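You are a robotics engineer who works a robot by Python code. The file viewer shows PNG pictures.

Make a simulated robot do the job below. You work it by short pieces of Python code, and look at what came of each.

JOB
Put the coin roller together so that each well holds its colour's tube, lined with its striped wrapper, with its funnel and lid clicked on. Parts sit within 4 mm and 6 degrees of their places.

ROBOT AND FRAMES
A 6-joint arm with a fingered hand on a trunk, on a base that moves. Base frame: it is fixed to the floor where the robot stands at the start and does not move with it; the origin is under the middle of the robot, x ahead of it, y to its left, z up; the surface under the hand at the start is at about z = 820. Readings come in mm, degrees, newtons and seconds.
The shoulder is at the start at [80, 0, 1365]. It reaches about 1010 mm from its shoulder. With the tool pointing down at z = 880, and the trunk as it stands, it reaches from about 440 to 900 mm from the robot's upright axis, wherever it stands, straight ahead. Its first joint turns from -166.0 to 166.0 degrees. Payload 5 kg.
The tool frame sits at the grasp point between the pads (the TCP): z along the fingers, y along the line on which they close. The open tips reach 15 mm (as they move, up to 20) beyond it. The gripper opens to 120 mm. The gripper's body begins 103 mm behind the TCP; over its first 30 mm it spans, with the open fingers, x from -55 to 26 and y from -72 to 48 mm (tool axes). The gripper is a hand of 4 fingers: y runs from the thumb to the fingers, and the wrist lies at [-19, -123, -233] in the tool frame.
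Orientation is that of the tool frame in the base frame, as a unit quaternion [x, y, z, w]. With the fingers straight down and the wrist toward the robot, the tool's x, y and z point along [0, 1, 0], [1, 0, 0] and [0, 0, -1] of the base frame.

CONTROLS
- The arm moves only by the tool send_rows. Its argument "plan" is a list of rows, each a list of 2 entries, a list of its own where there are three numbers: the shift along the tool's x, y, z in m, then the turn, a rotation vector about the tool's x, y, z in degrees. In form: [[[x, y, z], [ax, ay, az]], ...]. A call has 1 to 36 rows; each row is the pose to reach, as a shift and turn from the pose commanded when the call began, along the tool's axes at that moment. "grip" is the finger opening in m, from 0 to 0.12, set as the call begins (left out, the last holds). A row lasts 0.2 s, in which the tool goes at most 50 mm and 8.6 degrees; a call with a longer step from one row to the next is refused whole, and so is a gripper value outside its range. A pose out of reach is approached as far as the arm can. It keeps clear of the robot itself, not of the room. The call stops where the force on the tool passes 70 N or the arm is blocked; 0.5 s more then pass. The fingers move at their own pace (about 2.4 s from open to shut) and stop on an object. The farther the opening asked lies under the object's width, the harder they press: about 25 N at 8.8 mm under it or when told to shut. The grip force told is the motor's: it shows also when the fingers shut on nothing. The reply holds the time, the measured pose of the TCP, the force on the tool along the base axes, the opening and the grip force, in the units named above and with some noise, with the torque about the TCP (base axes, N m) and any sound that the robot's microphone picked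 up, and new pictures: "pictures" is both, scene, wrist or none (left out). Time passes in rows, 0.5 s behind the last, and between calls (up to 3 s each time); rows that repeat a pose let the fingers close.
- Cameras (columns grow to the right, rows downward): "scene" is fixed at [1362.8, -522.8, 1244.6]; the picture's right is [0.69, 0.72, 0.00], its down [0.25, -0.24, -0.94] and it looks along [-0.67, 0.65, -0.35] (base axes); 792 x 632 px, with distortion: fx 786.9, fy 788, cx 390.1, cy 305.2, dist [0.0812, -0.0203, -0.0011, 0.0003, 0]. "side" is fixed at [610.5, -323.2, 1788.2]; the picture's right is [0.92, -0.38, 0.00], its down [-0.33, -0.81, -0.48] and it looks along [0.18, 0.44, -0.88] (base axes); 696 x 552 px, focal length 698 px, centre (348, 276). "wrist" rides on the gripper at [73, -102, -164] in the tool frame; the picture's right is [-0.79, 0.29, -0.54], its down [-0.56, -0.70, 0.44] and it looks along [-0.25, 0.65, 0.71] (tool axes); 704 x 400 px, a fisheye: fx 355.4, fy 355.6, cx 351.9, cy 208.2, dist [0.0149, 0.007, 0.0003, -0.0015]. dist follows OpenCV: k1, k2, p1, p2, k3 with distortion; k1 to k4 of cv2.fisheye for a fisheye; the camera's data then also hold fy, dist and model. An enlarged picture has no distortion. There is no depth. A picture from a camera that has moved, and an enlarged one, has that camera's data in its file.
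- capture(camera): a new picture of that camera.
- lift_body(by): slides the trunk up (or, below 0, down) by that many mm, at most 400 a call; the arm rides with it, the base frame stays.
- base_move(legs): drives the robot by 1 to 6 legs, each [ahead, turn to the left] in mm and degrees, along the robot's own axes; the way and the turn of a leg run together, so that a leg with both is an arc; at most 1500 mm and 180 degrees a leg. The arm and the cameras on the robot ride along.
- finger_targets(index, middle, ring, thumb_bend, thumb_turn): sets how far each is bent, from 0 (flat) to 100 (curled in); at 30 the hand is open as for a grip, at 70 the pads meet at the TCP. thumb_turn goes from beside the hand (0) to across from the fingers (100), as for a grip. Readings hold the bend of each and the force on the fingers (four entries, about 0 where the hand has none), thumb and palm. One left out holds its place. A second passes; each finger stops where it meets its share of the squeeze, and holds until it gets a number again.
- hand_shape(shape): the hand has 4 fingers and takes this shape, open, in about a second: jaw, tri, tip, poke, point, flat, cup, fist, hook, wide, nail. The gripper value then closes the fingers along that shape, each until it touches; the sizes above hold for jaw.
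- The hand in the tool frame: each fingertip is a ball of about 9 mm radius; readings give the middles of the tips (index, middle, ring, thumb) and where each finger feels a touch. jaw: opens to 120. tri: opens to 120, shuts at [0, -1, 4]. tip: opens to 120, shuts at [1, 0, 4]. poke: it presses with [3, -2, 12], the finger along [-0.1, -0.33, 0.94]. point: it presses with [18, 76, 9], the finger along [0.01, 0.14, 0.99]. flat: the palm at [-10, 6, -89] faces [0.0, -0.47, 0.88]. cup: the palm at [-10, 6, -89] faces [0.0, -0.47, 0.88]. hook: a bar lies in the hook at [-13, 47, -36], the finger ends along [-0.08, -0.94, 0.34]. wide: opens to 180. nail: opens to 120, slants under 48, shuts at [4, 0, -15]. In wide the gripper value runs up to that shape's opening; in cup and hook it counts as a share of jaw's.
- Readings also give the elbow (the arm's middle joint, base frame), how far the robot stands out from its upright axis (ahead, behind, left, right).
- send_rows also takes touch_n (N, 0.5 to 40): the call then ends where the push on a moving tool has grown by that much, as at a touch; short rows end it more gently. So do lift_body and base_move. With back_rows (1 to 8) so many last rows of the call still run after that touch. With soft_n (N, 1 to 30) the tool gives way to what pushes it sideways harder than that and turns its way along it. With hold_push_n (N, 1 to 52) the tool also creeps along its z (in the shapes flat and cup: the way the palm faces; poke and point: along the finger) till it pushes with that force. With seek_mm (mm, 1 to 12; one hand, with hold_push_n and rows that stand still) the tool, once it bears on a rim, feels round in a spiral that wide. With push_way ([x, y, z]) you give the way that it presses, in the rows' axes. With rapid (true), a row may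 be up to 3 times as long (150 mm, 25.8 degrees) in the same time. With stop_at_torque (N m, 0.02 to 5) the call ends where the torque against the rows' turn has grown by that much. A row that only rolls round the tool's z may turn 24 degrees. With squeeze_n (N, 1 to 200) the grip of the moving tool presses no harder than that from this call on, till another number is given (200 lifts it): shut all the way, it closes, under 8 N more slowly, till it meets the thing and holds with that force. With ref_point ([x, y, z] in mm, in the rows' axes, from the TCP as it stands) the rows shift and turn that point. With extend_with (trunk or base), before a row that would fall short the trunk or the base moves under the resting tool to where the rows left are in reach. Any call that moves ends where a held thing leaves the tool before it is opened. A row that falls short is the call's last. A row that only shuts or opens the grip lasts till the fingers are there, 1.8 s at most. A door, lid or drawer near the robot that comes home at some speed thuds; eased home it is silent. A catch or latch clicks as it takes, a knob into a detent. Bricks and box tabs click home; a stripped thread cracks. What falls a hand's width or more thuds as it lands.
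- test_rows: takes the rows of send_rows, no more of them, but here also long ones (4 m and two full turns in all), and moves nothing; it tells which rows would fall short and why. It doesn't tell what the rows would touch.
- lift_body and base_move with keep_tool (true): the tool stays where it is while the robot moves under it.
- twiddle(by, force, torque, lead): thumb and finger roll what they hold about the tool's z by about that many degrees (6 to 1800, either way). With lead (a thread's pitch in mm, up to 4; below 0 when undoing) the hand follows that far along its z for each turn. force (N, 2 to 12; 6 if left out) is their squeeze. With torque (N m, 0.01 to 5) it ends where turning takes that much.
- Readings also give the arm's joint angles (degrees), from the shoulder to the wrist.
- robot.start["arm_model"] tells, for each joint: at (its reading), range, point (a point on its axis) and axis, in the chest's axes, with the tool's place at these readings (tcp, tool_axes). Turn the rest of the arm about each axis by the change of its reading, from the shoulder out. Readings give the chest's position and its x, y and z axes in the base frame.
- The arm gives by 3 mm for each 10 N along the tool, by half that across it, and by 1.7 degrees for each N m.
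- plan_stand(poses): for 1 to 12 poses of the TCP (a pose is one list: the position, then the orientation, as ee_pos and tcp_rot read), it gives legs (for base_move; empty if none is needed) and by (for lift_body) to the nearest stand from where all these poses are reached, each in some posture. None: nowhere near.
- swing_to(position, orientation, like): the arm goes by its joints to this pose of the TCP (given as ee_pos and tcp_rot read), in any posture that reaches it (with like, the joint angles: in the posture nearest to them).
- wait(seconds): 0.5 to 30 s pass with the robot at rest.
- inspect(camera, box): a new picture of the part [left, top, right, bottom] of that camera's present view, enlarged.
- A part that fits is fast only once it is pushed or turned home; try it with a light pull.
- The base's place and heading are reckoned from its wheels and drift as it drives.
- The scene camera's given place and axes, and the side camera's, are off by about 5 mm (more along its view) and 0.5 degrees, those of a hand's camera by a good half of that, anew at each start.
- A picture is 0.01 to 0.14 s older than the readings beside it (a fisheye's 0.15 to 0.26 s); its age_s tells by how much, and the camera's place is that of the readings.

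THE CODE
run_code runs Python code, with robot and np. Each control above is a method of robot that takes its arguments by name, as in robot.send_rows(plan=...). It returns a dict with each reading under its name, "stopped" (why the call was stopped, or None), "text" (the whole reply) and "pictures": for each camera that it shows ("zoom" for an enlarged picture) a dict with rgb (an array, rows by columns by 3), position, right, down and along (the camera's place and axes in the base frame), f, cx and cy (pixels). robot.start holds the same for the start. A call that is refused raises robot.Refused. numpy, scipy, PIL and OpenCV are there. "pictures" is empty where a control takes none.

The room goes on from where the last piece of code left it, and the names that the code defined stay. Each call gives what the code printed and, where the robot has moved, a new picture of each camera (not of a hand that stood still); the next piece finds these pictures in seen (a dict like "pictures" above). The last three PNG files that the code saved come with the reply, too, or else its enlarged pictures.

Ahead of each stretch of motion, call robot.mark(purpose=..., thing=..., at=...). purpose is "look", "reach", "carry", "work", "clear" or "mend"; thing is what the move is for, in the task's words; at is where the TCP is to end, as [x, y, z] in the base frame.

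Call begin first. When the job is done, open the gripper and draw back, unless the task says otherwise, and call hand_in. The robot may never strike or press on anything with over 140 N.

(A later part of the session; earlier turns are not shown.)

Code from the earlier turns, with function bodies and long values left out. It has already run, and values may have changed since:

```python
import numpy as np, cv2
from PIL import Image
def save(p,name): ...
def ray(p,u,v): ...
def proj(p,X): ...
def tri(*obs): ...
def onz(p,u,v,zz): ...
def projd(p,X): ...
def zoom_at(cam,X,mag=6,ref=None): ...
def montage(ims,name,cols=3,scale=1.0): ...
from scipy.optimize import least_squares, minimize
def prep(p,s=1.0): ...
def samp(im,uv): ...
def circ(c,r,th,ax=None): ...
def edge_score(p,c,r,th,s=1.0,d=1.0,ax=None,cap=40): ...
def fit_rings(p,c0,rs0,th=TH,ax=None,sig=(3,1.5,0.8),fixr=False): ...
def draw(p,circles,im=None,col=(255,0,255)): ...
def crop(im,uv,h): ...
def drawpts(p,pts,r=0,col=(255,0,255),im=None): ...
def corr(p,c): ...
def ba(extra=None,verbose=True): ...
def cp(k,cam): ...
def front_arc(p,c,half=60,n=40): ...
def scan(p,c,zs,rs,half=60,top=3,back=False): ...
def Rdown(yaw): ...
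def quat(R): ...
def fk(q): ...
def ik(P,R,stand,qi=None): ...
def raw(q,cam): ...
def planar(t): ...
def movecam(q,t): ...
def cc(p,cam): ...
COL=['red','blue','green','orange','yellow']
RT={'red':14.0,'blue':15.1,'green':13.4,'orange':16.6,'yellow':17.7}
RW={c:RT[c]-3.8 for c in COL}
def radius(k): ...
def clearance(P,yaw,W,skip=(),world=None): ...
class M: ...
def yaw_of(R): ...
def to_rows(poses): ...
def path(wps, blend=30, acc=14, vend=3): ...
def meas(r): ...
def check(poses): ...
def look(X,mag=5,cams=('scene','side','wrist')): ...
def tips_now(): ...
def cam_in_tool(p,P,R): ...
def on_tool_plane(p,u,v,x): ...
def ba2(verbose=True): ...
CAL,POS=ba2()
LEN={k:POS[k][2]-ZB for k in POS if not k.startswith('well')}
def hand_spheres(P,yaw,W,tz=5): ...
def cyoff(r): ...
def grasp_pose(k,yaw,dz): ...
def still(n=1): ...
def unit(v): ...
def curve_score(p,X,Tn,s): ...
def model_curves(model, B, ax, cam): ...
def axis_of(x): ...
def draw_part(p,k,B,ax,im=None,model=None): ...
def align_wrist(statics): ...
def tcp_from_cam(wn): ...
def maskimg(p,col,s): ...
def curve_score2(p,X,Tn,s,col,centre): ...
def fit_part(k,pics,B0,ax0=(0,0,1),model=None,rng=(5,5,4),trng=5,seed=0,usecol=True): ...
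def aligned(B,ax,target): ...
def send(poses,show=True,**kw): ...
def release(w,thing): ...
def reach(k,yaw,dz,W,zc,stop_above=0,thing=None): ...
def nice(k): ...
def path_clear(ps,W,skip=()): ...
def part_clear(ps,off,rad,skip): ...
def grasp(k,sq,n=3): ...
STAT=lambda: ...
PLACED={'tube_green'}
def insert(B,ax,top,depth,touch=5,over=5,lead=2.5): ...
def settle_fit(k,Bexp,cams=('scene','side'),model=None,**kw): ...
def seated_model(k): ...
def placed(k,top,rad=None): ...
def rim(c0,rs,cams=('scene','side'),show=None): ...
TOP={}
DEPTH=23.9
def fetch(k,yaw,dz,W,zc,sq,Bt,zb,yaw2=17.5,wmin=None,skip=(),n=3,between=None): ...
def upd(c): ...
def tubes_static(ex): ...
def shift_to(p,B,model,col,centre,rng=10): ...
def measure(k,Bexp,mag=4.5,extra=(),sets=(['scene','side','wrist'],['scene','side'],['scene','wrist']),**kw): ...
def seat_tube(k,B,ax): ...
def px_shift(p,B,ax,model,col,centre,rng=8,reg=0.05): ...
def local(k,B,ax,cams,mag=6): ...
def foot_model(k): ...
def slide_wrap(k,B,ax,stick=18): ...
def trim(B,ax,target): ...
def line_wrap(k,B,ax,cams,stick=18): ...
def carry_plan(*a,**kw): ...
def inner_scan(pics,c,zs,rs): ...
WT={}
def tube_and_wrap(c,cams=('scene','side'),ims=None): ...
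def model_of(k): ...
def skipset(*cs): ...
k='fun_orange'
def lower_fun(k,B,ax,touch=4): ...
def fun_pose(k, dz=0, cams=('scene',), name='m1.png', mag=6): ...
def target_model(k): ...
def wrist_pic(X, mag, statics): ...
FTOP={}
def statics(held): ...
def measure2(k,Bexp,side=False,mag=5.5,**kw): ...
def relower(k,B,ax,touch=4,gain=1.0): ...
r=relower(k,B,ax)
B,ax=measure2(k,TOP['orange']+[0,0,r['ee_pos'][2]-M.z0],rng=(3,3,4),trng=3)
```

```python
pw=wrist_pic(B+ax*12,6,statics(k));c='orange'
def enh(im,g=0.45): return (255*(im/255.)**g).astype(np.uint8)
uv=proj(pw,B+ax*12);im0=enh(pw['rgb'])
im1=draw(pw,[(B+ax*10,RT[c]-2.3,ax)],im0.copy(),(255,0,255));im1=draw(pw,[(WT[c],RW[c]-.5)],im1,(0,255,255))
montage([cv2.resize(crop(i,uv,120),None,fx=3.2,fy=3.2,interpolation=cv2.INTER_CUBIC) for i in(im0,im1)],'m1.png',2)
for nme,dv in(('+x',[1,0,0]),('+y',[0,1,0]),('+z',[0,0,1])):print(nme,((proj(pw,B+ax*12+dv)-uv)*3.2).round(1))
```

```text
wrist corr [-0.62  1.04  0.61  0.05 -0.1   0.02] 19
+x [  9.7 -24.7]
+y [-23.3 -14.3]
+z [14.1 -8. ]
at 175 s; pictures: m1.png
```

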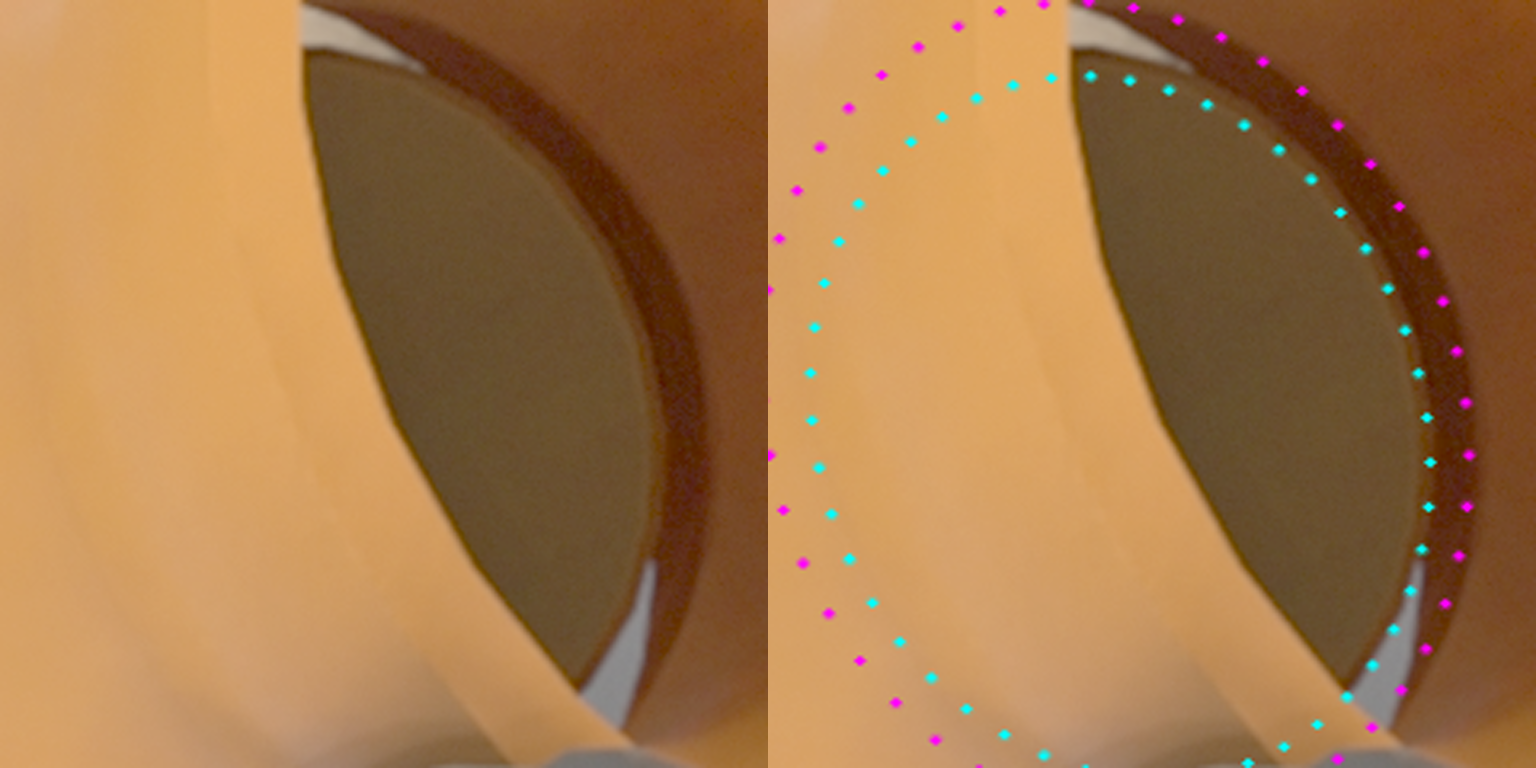

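```python
WT['orange']=WT['orange']+[0.35,0.8,0]
P=M.P+[0,0.4,2.2]
r=send([(P-[0,.3,.8],M.R),(P,M.R),(P,M.R)])
B,ax=measure2(k,TOP['orange']+[0,0.5,3.8],rng=(3,3,3),trng=3)
def throat(k,B,ax,name='m2.png'):
    c=k.split('_')[1];C=B+ax*10
    pw=cc(zoom_at('wrist',C+[0,0,2],6,ref={'wrist':robot.capture(camera='wrist')['pictures']['wrist']}),'wrist')
    pw['rgb']=enh(pw['rgb'],0.6)
    # tie the picture to the funnel by its mouth
    d0,_=px_shift(pw,B,ax,[('ring',LEN[k],24,100),('side',1,20,RT[c]+3.95)],None,B,16,0.0)
    q=dict(pw);q['cx']+=d0[0];q['cy']+=d0[1]
    th=front_arc(q,C,62,50)+np.pi
    def best(c0,rr,axx,zz):
        f=lambda d:-edge_score(q,[c0[0]+d[0],c0[1]+d[1],zz],rr,th,1.0,1.0,axx)
        return f
    g=np.arange(-1.2,1.21,.15);f=best(C,RT[c]-2.3,ax,C[2]);d1=np.array(min(((a,b) for a in g for b in g),key=f));C1=C+np.r_[d1,0]
    g=np.arange(-2.1,2.11,.15);W0=np.r_[C1[:2],TOP[c][2]+12.1];f1=best(W0,RW[c]+.2,None,W0[2]);f2=best(W0,RW[c]-.5,None,W0[2])
    d2=np.array(min(((a,b) for a in g for b in g),key=lambda d:f1(d)+.5*f2(d)))
    im=draw(q,[(C1,RT[c]-2.3,ax)],enh(q['rgb'],.7),(255,0,255));im=draw(q,[(W0+np.r_[d2,0],RW[c]+.2)],im,(0,255,255));uv=proj(q,C)
    montage([cv2.resize(crop(i,uv,140),None,fx=2.4,fy=2.4,interpolation=cv2.INTER_CUBIC) for i in(enh(q['rgb'],.7),im)],name,2)
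    print('throat: px',d0.round(1),'throat shift',d1.round(2),'wrapper-throat',d2.round(2),'| expected',(WT[c]-C)[:2].round(2))
    return d2
d2=throat(k,B,ax)
```

```text
t 175.2 n 3 ee [727.1, -73.4, 964.9] err [-1.  -0.4 -1.1] rot [-0.  -0.4  0.2] F [-0.3, 0.7, -0.3] w 44.2 g 18.1 ff [10.8, 10.2, 0.0, 0.0, 18.9, 0.1] ['touch: [[7.7, 25.7, 4.4], [-8.6, 26.0, 4.5], -, [0.9, -26.1, 3.7]]']
wrist corr [-1.14  1.1   1.04  0.07  0.03 -0.04] 19
fun_orange foot-target [-0.19 -0.26  3.11] tilt [-0.98 -0.57] 2421
throat: px [13.6 -3.3] throat shift [-0.3  0.3] wrapper-throat [0.3  0.45] | expected [0.4  0.91]
at 175 s; pictures: scene, wrist, side, m1.png, m2.png
```

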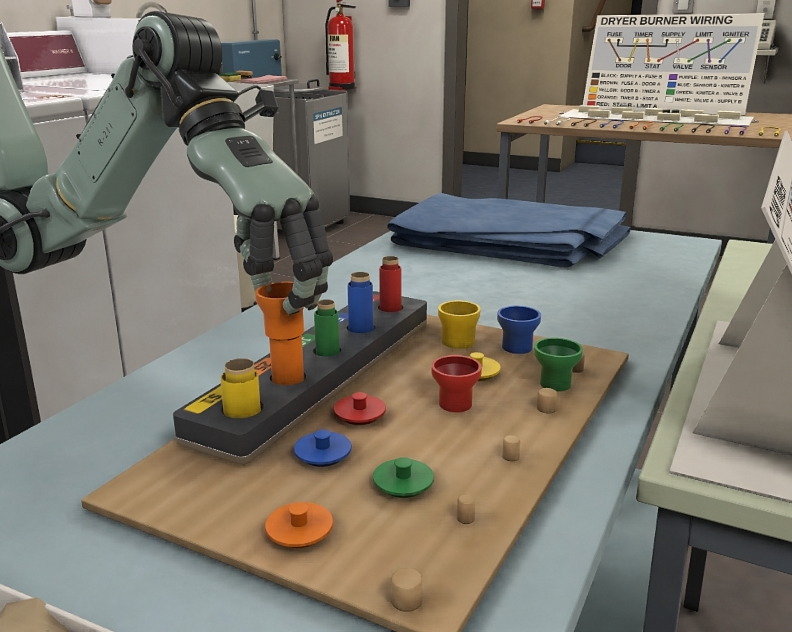

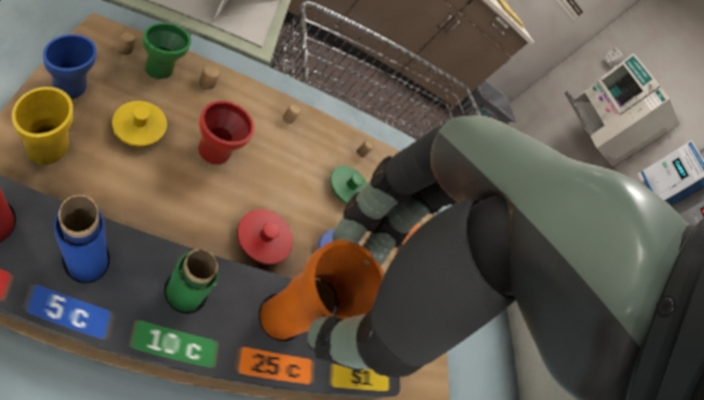

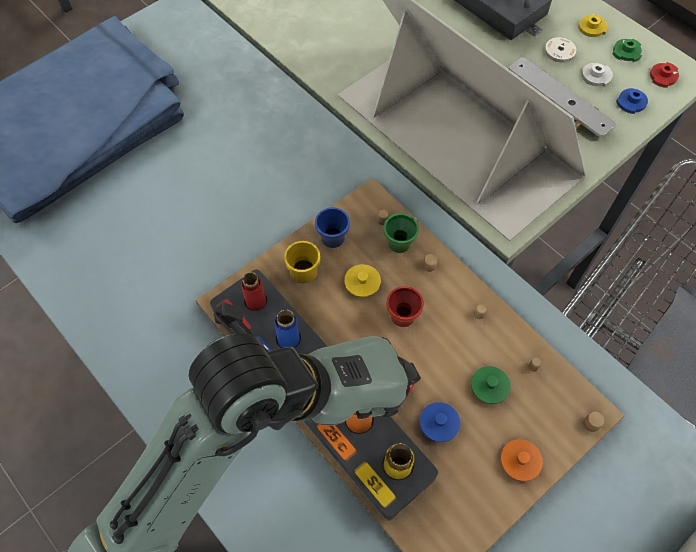

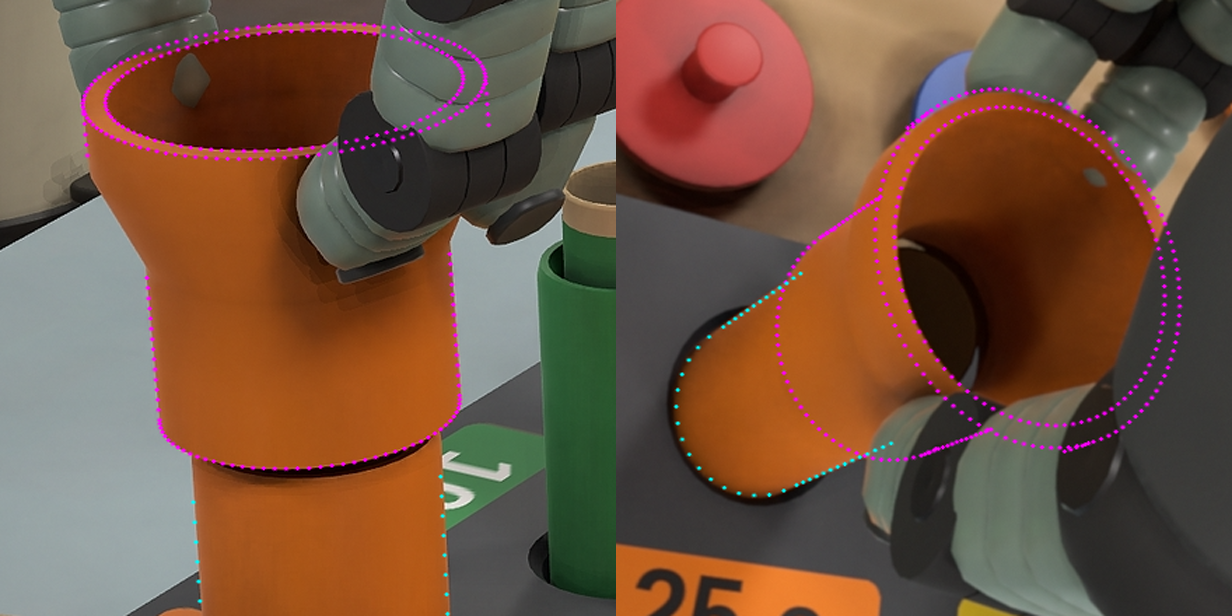

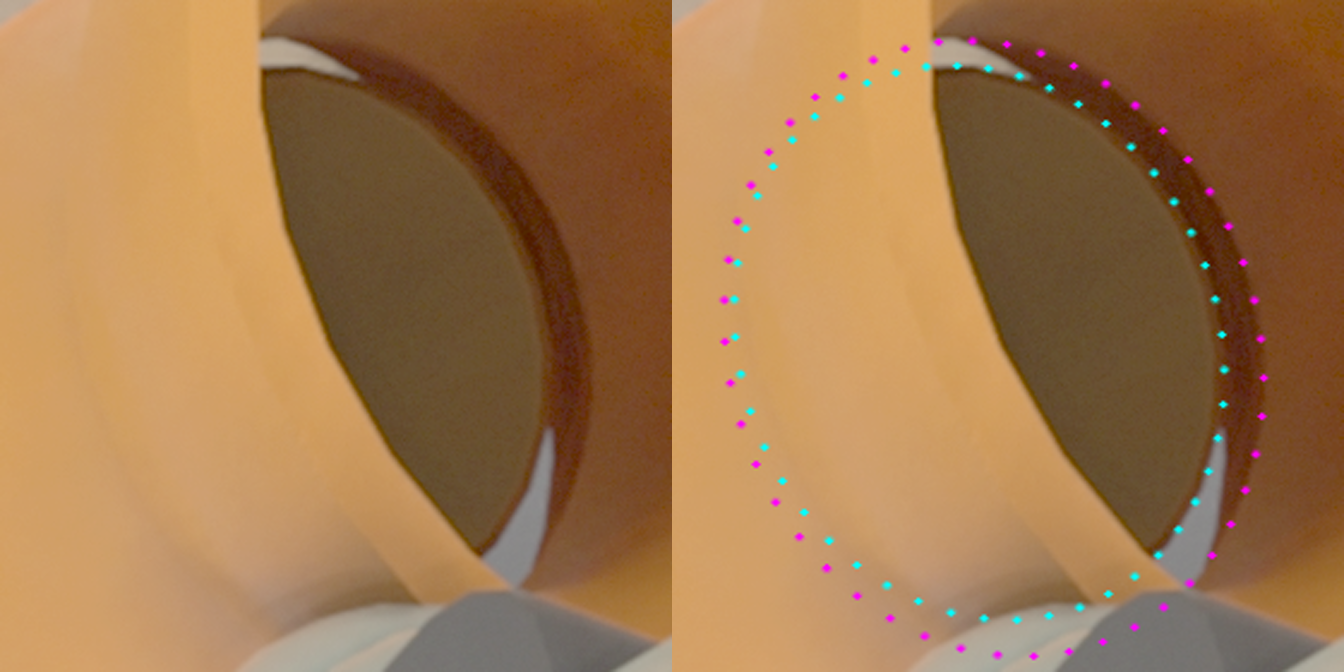

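```python
def descend_fun(k,B,ax,dxy,touch=4):
    c=k.split('_')[1];C=B+ax*10;Pa,Ra=aligned(C,ax,C+np.r_[dxy,0]);h=B[2]-TOP[c][2];M.z0=Pa[2]-h
    zs=[0,-1.2,-2.8]+list(np.arange(-5,-h-14,-3))
    ps=[(Pa+[0,0,zz],Ra) for zz in zs]
    r=send(ps,touch_n=touch);print('foot below rim (by reading)',round(M.z0-r['ee_pos'][2],1),r['torque'])
    return r
robot.mark(purpose='carry',thing=nice(k),at=(M.P-[0,0,13]).round().tolist())
r=descend_fun(k,B,ax,[0.25,0.5])
B,ax=measure2(k,TOP['orange']+[0,0,r['ee_pos'][2]-M.z0],rng=(3,3,4),trng=3)
```

```text
t 176.8 n 8 ee [729.5, -71.4, 962.8] err [ 0.5  0.7 13.8] rot [ 0.1 -0.1 -0. ] F [-0.1, 0.1, 0.3] w 44.5 g 18.3 ff [9.2, 10.8, 0.0, 0.0, 18.6, 0.0] ['touch: [[8.1, 25.5, 4.3], [-8.8, 24.4, 3.9], -, [-0.4, -26.0, 3.9]]', 'stopped in row 5: the force on the tool changed by as much as was asked; the commanded pose now lies on the ro']
foot below rim (by reading) 0.1 [0.01, 0.03, 0.0]
wrist corr [-0.74  1.16  0.44 -0.   -0.07 -0.07] 19
fun_orange foot-target [0.43 0.57 2.05] tilt [-0.17  0.44] 2597
at 177 s; pictures: scene, wrist, side, m1.png
```

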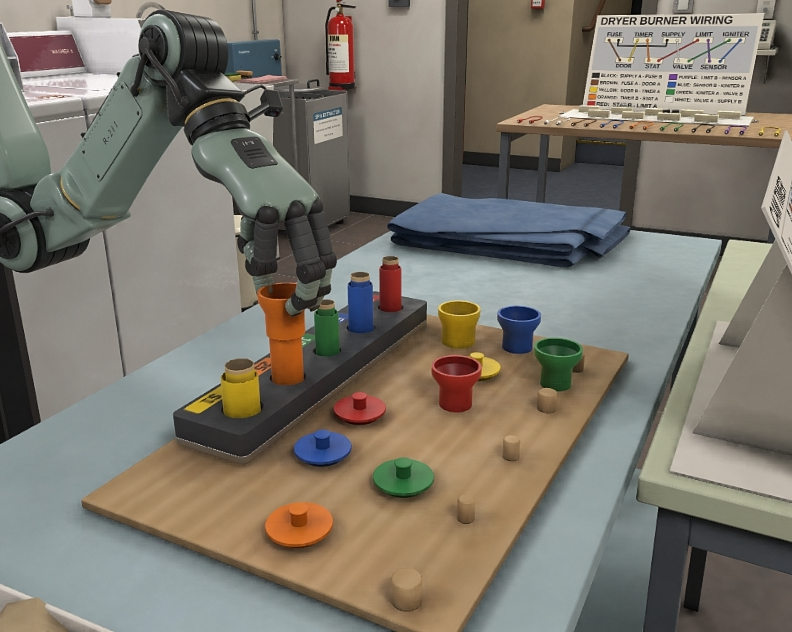

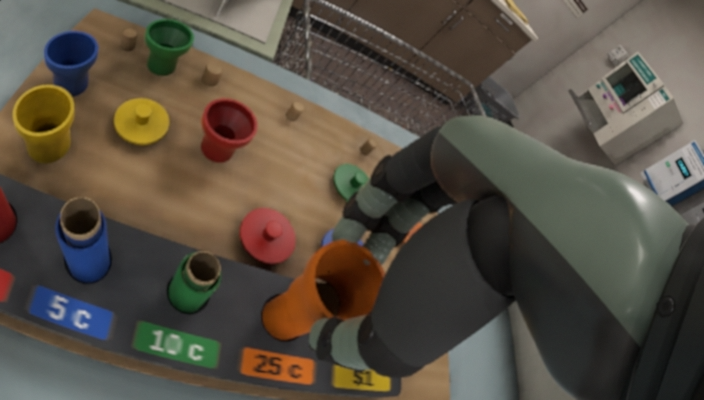

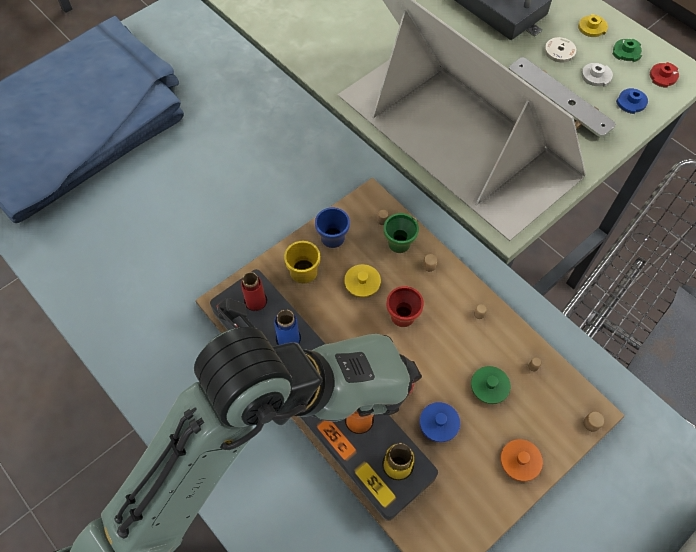

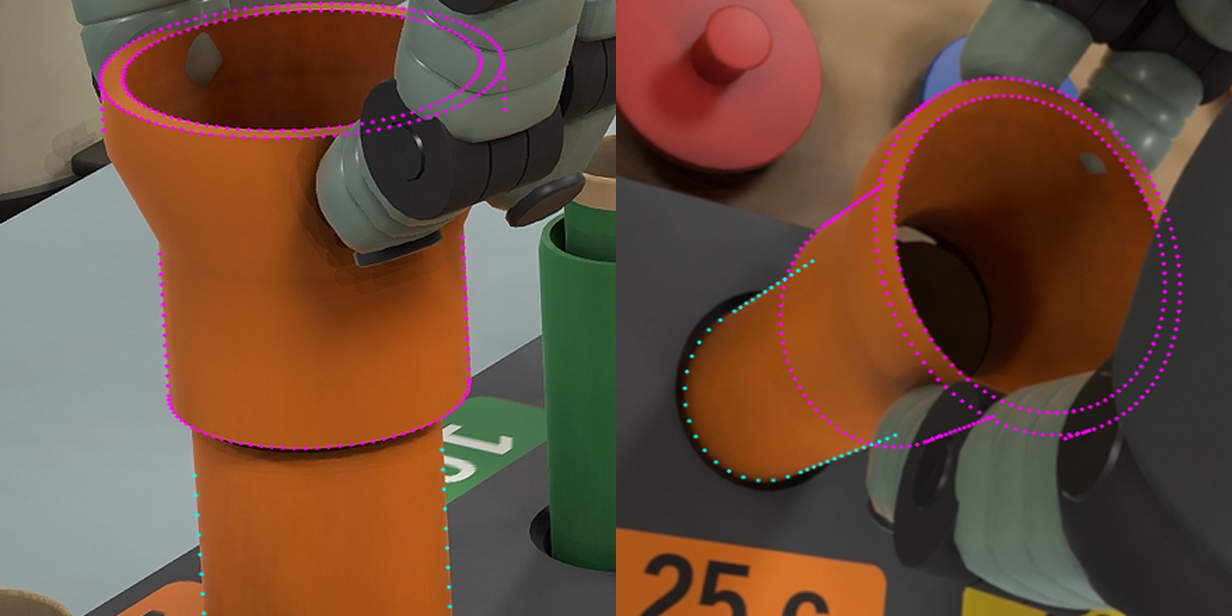

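```python
d2=throat(k,B,ax)
p=cc(zoom_at('scene',TOP['orange']+[0,0,3],10),'scene');Image.fromarray(enh(p['rgb'],.7)).save('m1.png')
```

```text
throat: px [ 11. -12.] throat shift [-0.45 -0.15] wrapper-throat [ 0.3 -1.5] | expected [-0.36 -0.1 ]
at 177 s; pictures: m2.png, m1.png
```

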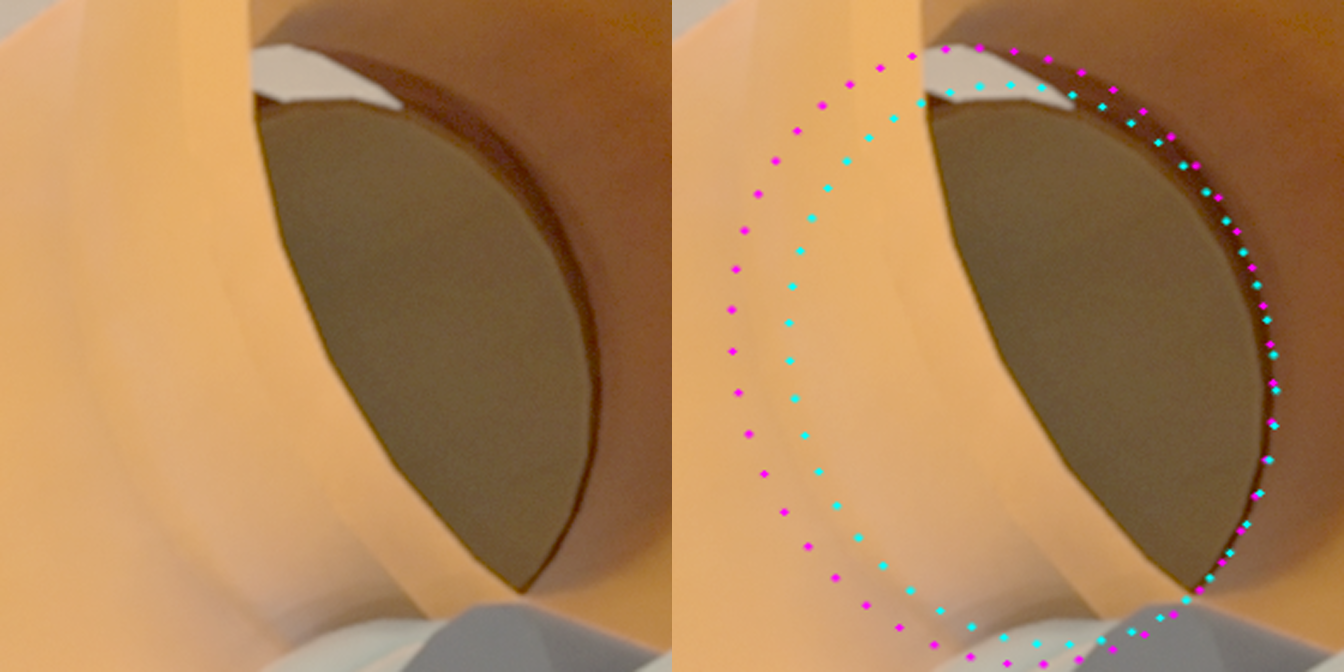

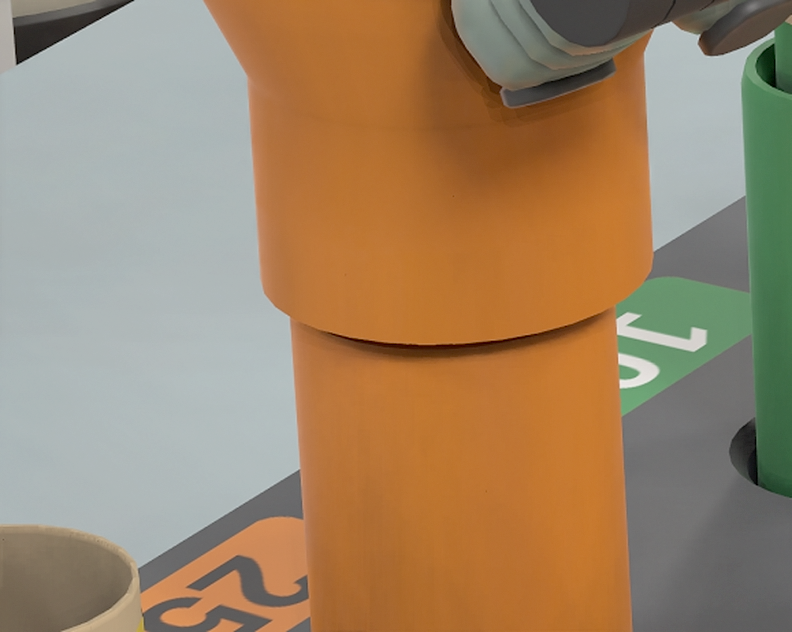

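```python
def wiggle(k,B,h0,push=2.5,rad=2.7,sweep=120):
    c=k.split('_')[1];C=M.P-np.r_[(B-TOP[c])[:2],0];R=M.R;z0=M.P[2]
    pol=[(rad*.55,h0-sweep/2)]+[(rad,a) for a in np.arange(h0-sweep/2,h0+sweep/2+1,40)]
    a0=pol[-1][1];pol+=[(rad*(1-t),a0+400*t) for t in np.linspace(0,1,10)[1:]]+[(0,0)]*2
    ps=[(C+rr*np.array([np.cos(np.radians(a)),np.sin(np.radians(a)),0]),R) for rr,a in pol]
    r=send(ps,hold_push_n=push);M.P=np.r_[C[:2],M.P[2]]
    print('sank',round(z0-r['ee_pos'][2],1),r['torque']);return r,z0-r['ee_pos'][2]
robot.mark(purpose='work',thing=nice(k),at=(M.P-[0,0,12]).round().tolist())
r,sk=wiggle(k,B,-115)
B,ax=measure2(k,TOP['orange']+[0,0,2-sk],rng=(3,3,4),trng=4)
```

```text
t 180.2 n 16 ee [729.0, -72.7, 963.1] err [ 0.5 -0.   0.3] rot [ 0.  -0.1 -0. ] F [0.1, 0.0, 2.5] w 44.5 g 17.9 ff [8.7, 11.6, 0.1, 0.0, 18.3, 0.0] ['mean force: [0.14, 0.54, 1.73]', 'touch: [[7.3, 24.9, 4.4], [-8.8, 25.1, 5.2], -, [-0.3, -26.2, 4.6]]']
sank -0.3 [-0.01, -0.04, -0.01]
wrist corr [-1.1   1.89 -1.18  0.07 -0.02 -0.05] 19
fun_orange foot-target [ 0.27 -1.28  1.72] tilt [-0.3   1.78] 2541
at 180 s; pictures: scene, wrist, side, m1.png
```

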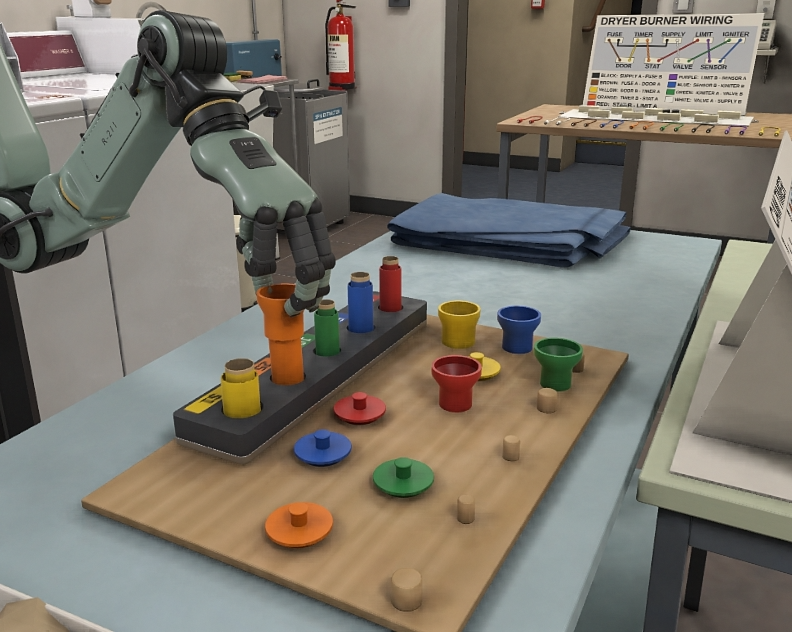

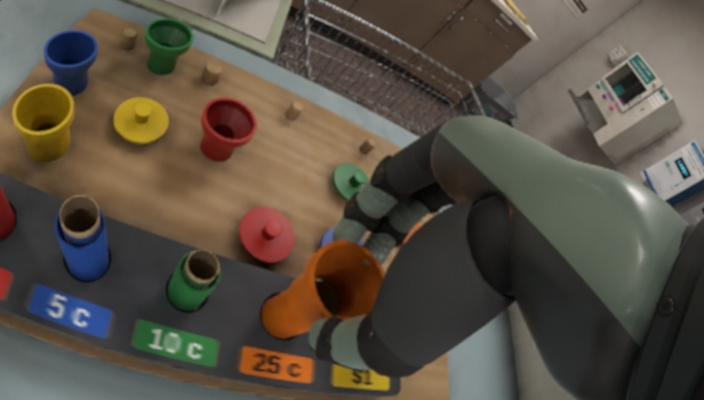

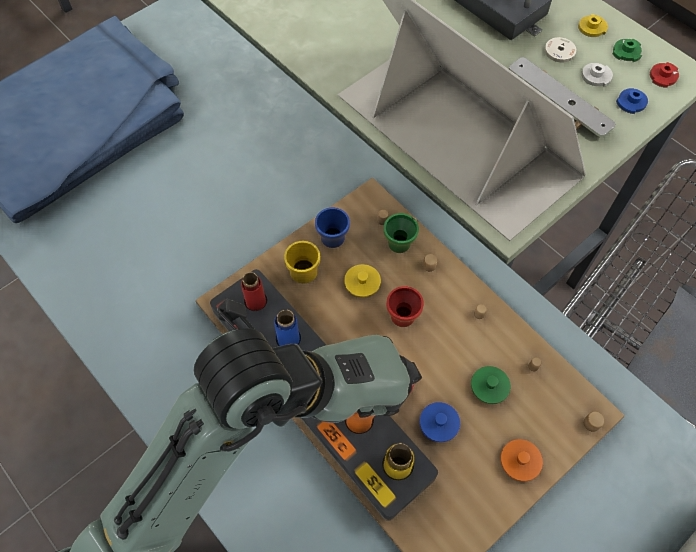

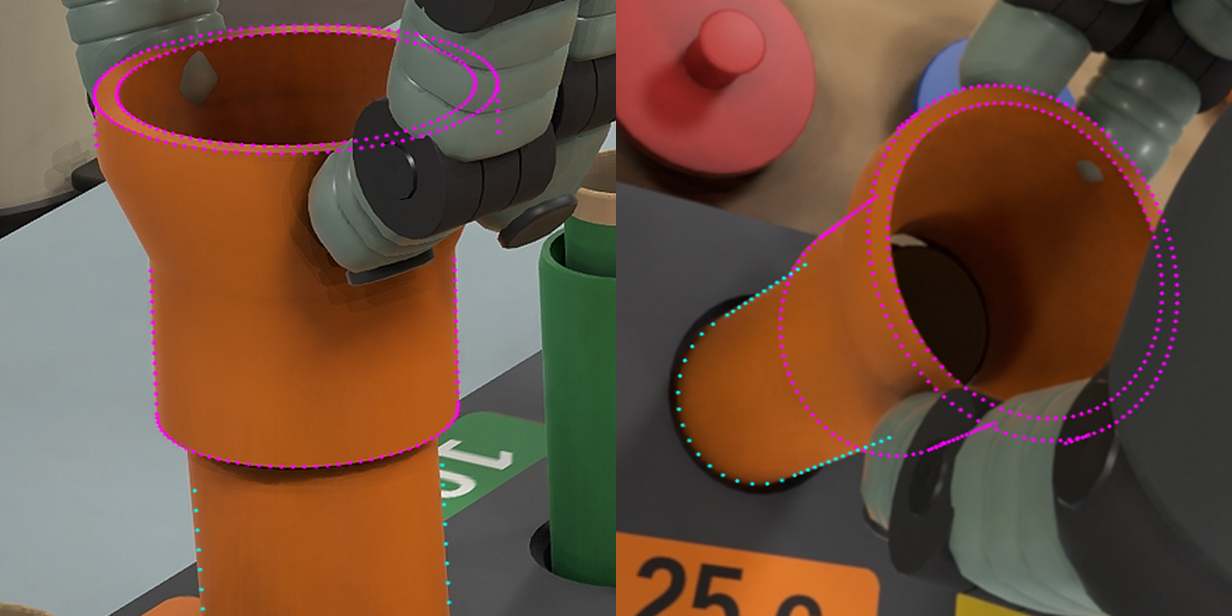

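```python
robot.mark(purpose='mend',thing=nice(k),at=(M.P+[0,0,3]).round().tolist())
P=M.P+[0,0,2.6]
r=send([(P-[0,0,1],M.R),(P,M.R),(P,M.R),(P,M.R)])
B,ax=measure2(k,TOP['orange']+[0,0,3.8],rng=(3,3,3),trng=3)
d2=throat(k,B,ax)
```

```text
t 181.0 n 4 ee [728.5, -72.8, 964.7] err [-0.  -0.1 -1. ] rot [ 0.1 -0.1 -0. ] F [-0.2, 0.0, -0.5] w 44.4 g 17.8 ff [8.9, 11.2, 0.0, 0.1, 18.0, 0.0] ['mean force: [0.52, -0.25, -0.16]', 'touch: [[8.6, 24.9, 4.0], [-9.2, 24.7, 4.7], -, [0.0, -25.8, 3.9]]']
wrist corr [-1.97  0.93 -0.6   0.02 -0.01 -0.13] 19
fun_orange foot-target [-0.08  0.1   2.79] tilt [-0.25 -0.08] 2627
throat: px [-2.1  5.4] throat shift [ 1.05 -0.75] wrapper-throat [ 2.1 -0.9] | expected [0.16 0.46]
at 181 s; pictures: scene, wrist, side, m1.png, m2.png
```

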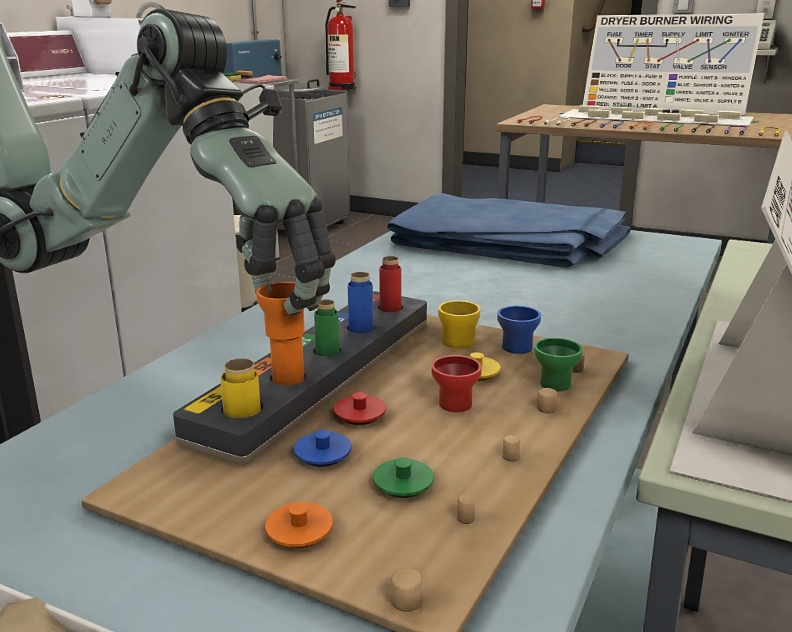

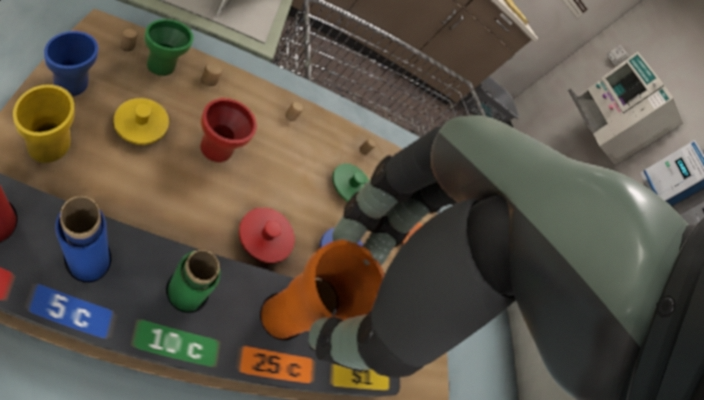

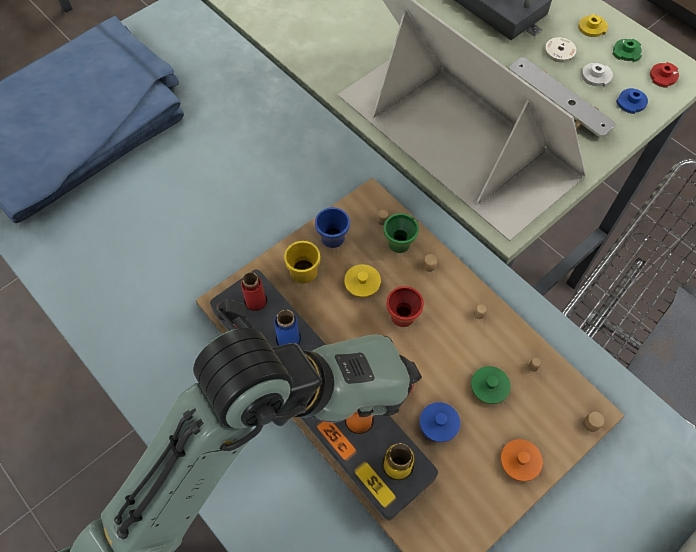

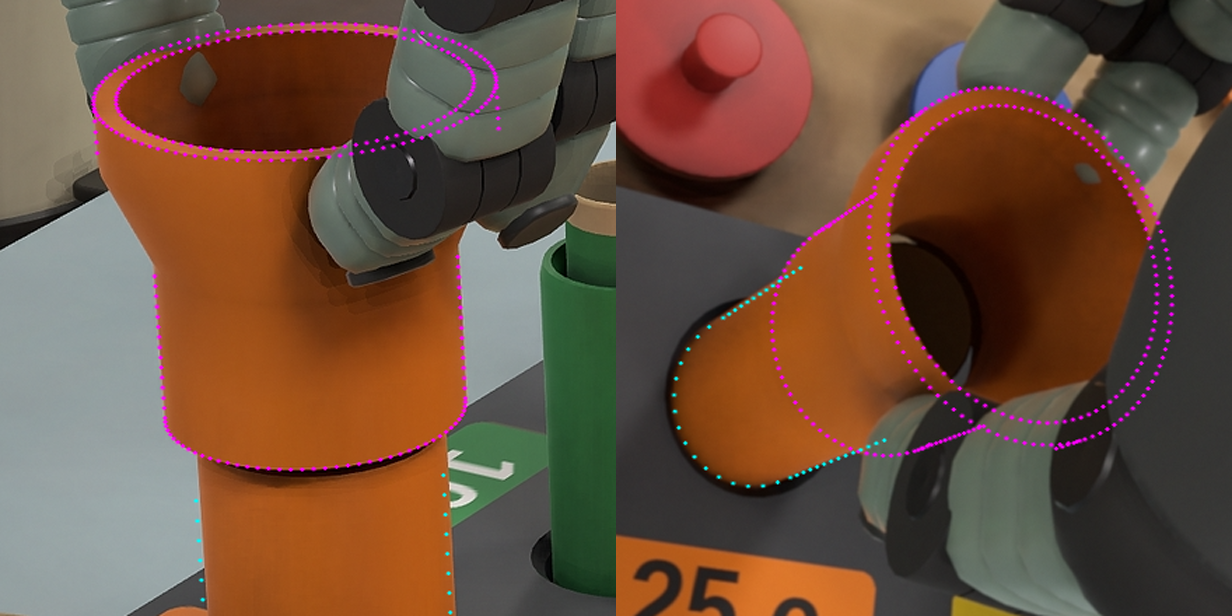

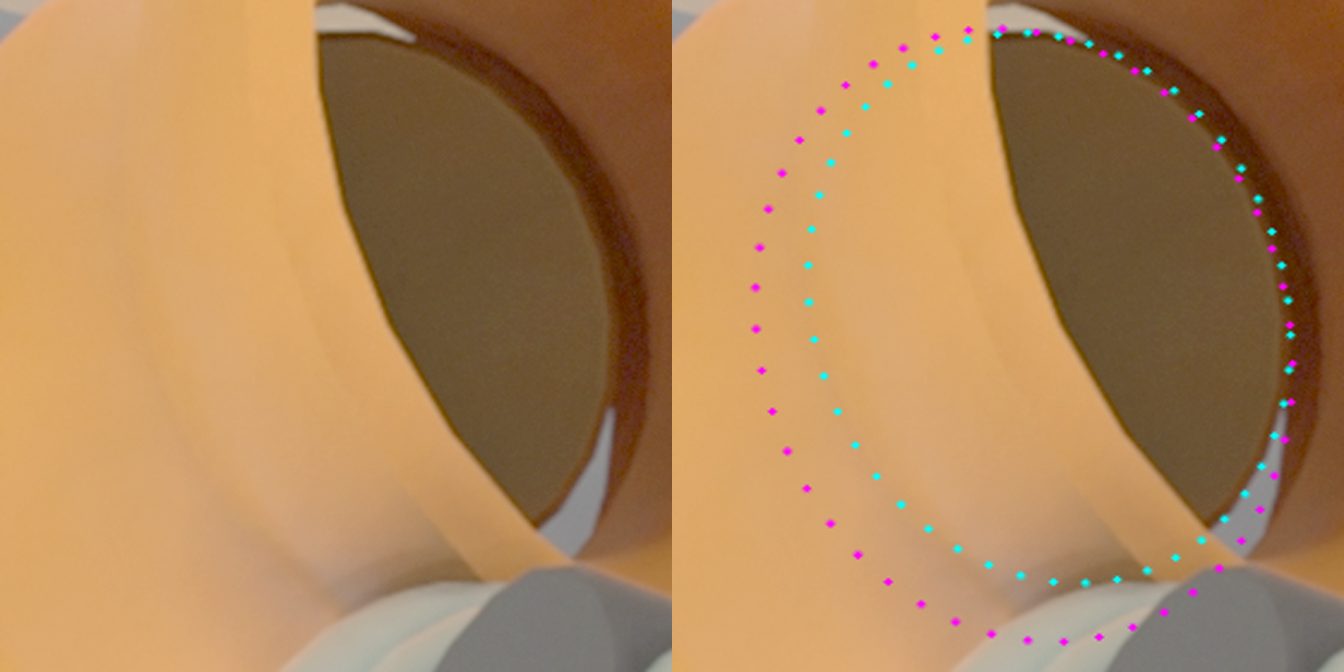

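```python
def rectify(p,C,half=18,ppm=22):
    g=(np.arange(2*half*ppm)+.5)/ppm-half
    X=np.stack([C[0]+np.tile(g,(len(g),1)),C[1]-np.tile(g[:,None],(1,len(g))),np.full((len(g),len(g)),C[2])],-1)
    uv=proj(p,X).astype(np.float32);return cv2.remap(p['rgb'],uv[...,0],uv[...,1],cv2.INTER_CUBIC)
def polar_edges(p,C,ths,r0,r1):
    rr=np.arange(r0,r1,.05);im=prep(p,0.8)
    X=C+np.stack([rr[None]*np.cos(ths)[:,None],rr[None]*np.sin(ths)[:,None],np.zeros((len(ths),len(rr)))],-1)
    return rr,samp(im,proj(p,X))
pw=wrist_pic(B+ax*14,6,statics(k));C=np.r_[TOP['orange'][:2],TOP['orange'][2]+12.1]
ths=np.radians(np.arange(-140,70,1.));rr,V=polar_edges(pw,C,ths,9,19)
im=np.clip((V/255)**2*255*3.0,0,255).astype(np.uint8);im=enh(im,.6);im=cv2.resize(im.transpose(1,0,2)[::-1],None,fx=6,fy=4,interpolation=cv2.INTER_CUBIC)
for r_ in range(10,19):
    y=int((19-r_)/.05*4);cv2.line(im,(0,y),(25,y),(255,255,255),1);cv2.putText(im,str(r_),(28,y+4),0,.5,(255,255,255),1)
    for x in range(0,im.shape[1],60):cv2.circle(im,(x,y),1,(0,255,255),-1)
for a in range(-140,70,20):cv2.putText(im,str(a),((a+140)*6,15),0,.5,(255,255,255),1)
Image.fromarray(im).save('m1.png');print(pw['position']-C,(B+ax*10-C).round(2))
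```

```text
wrist corr [-1.97  0.97 -0.55  0.03 -0.01 -0.13] 19
[-101.81162656   76.70360977  199.18231822] [-0.12  0.09  0.69]
at 181 s; pictures: m1.png
```

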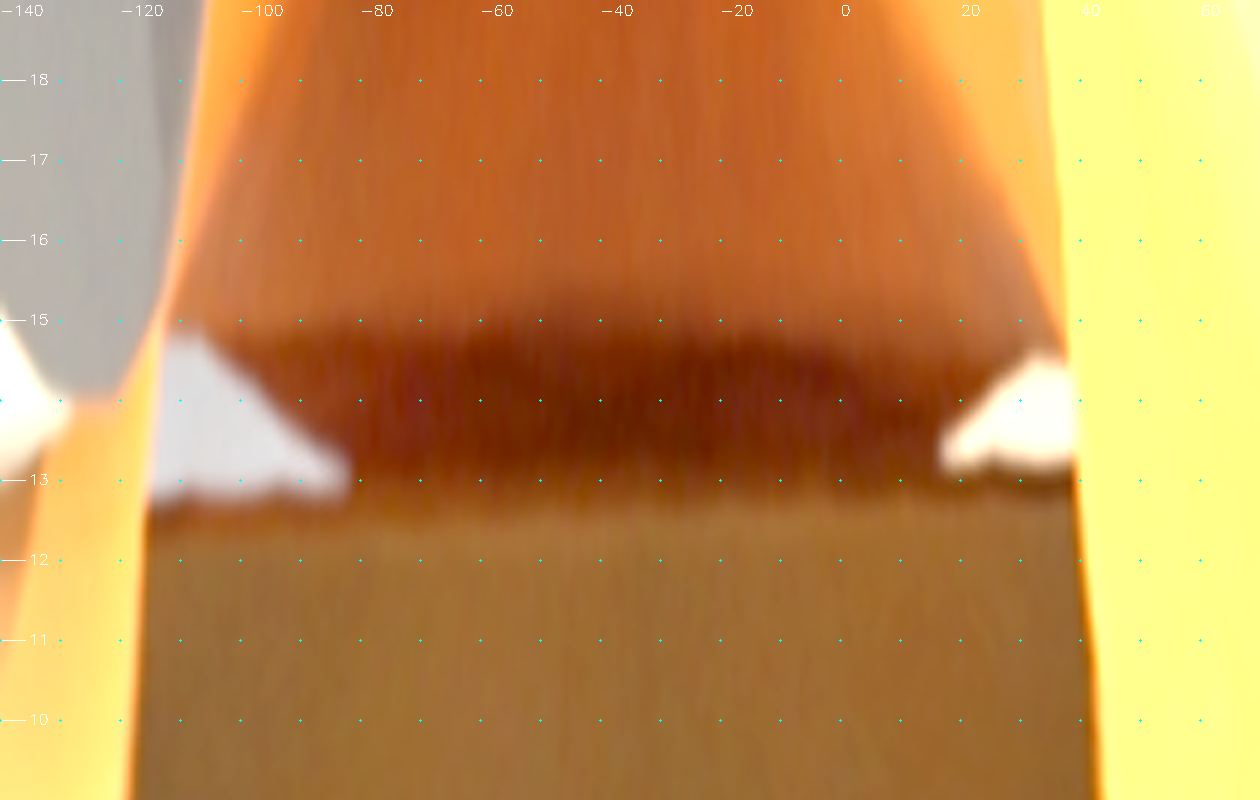

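```python
def straight_down(k,B,touch=4,depth=13):
    c=k.split('_')[1];h=B[2]-TOP[c][2];M.z0=M.P[2]-h
    zs=list(np.arange(-.8,-h-2,-1.1));zs+=list(np.arange(zs[-1]-2.5,-h-depth-1,-2.5))
    r=send([(M.P+[0,0,zz],M.R) for zz in zs],touch_n=touch);print('foot below rim (by reading)',round(M.z0-r['ee_pos'][2],1),r['torque'])
    return r
robot.mark(purpose='carry',thing=nice(k),at=(M.P-[0,0,13]).round().tolist())
r=straight_down(k,B)
B,ax=measure2(k,TOP['orange']+[0,0,r['ee_pos'][2]-M.z0],rng=(3,3,4),trng=4)
```

```text
t 183.6 n 9 ee [728.8, -71.3, 952.9] err [0.3 1.4 3.8] rot [ 0.1 -0.1 -0. ] F [-0.4, 0.2, -0.2] w 44.5 g 18.0 ff [9.4, 10.3, 0.0, 0.0, 17.6, 0.0] ['touch: [[7.5, 25.8, 4.3], [-8.1, 25.0, 3.5], -, [1.3, -25.3, 4.3]]', 'heard: snap', 'stopped in row 9: the force on the tool changed by as much as was asked; the commanded pose now lies on the ro']
foot below rim (by reading) 10.0 [0.01, -0.01, 0.04]
wrist corr [-1.6   1.61 -0.45 -0.03 -0.06 -0.02] 19
fun_orange foot-target [-0.09  0.86 -9.64] tilt [-0.07  0.52] 2653
at 184 s; pictures: scene, wrist, side, m1.png
```

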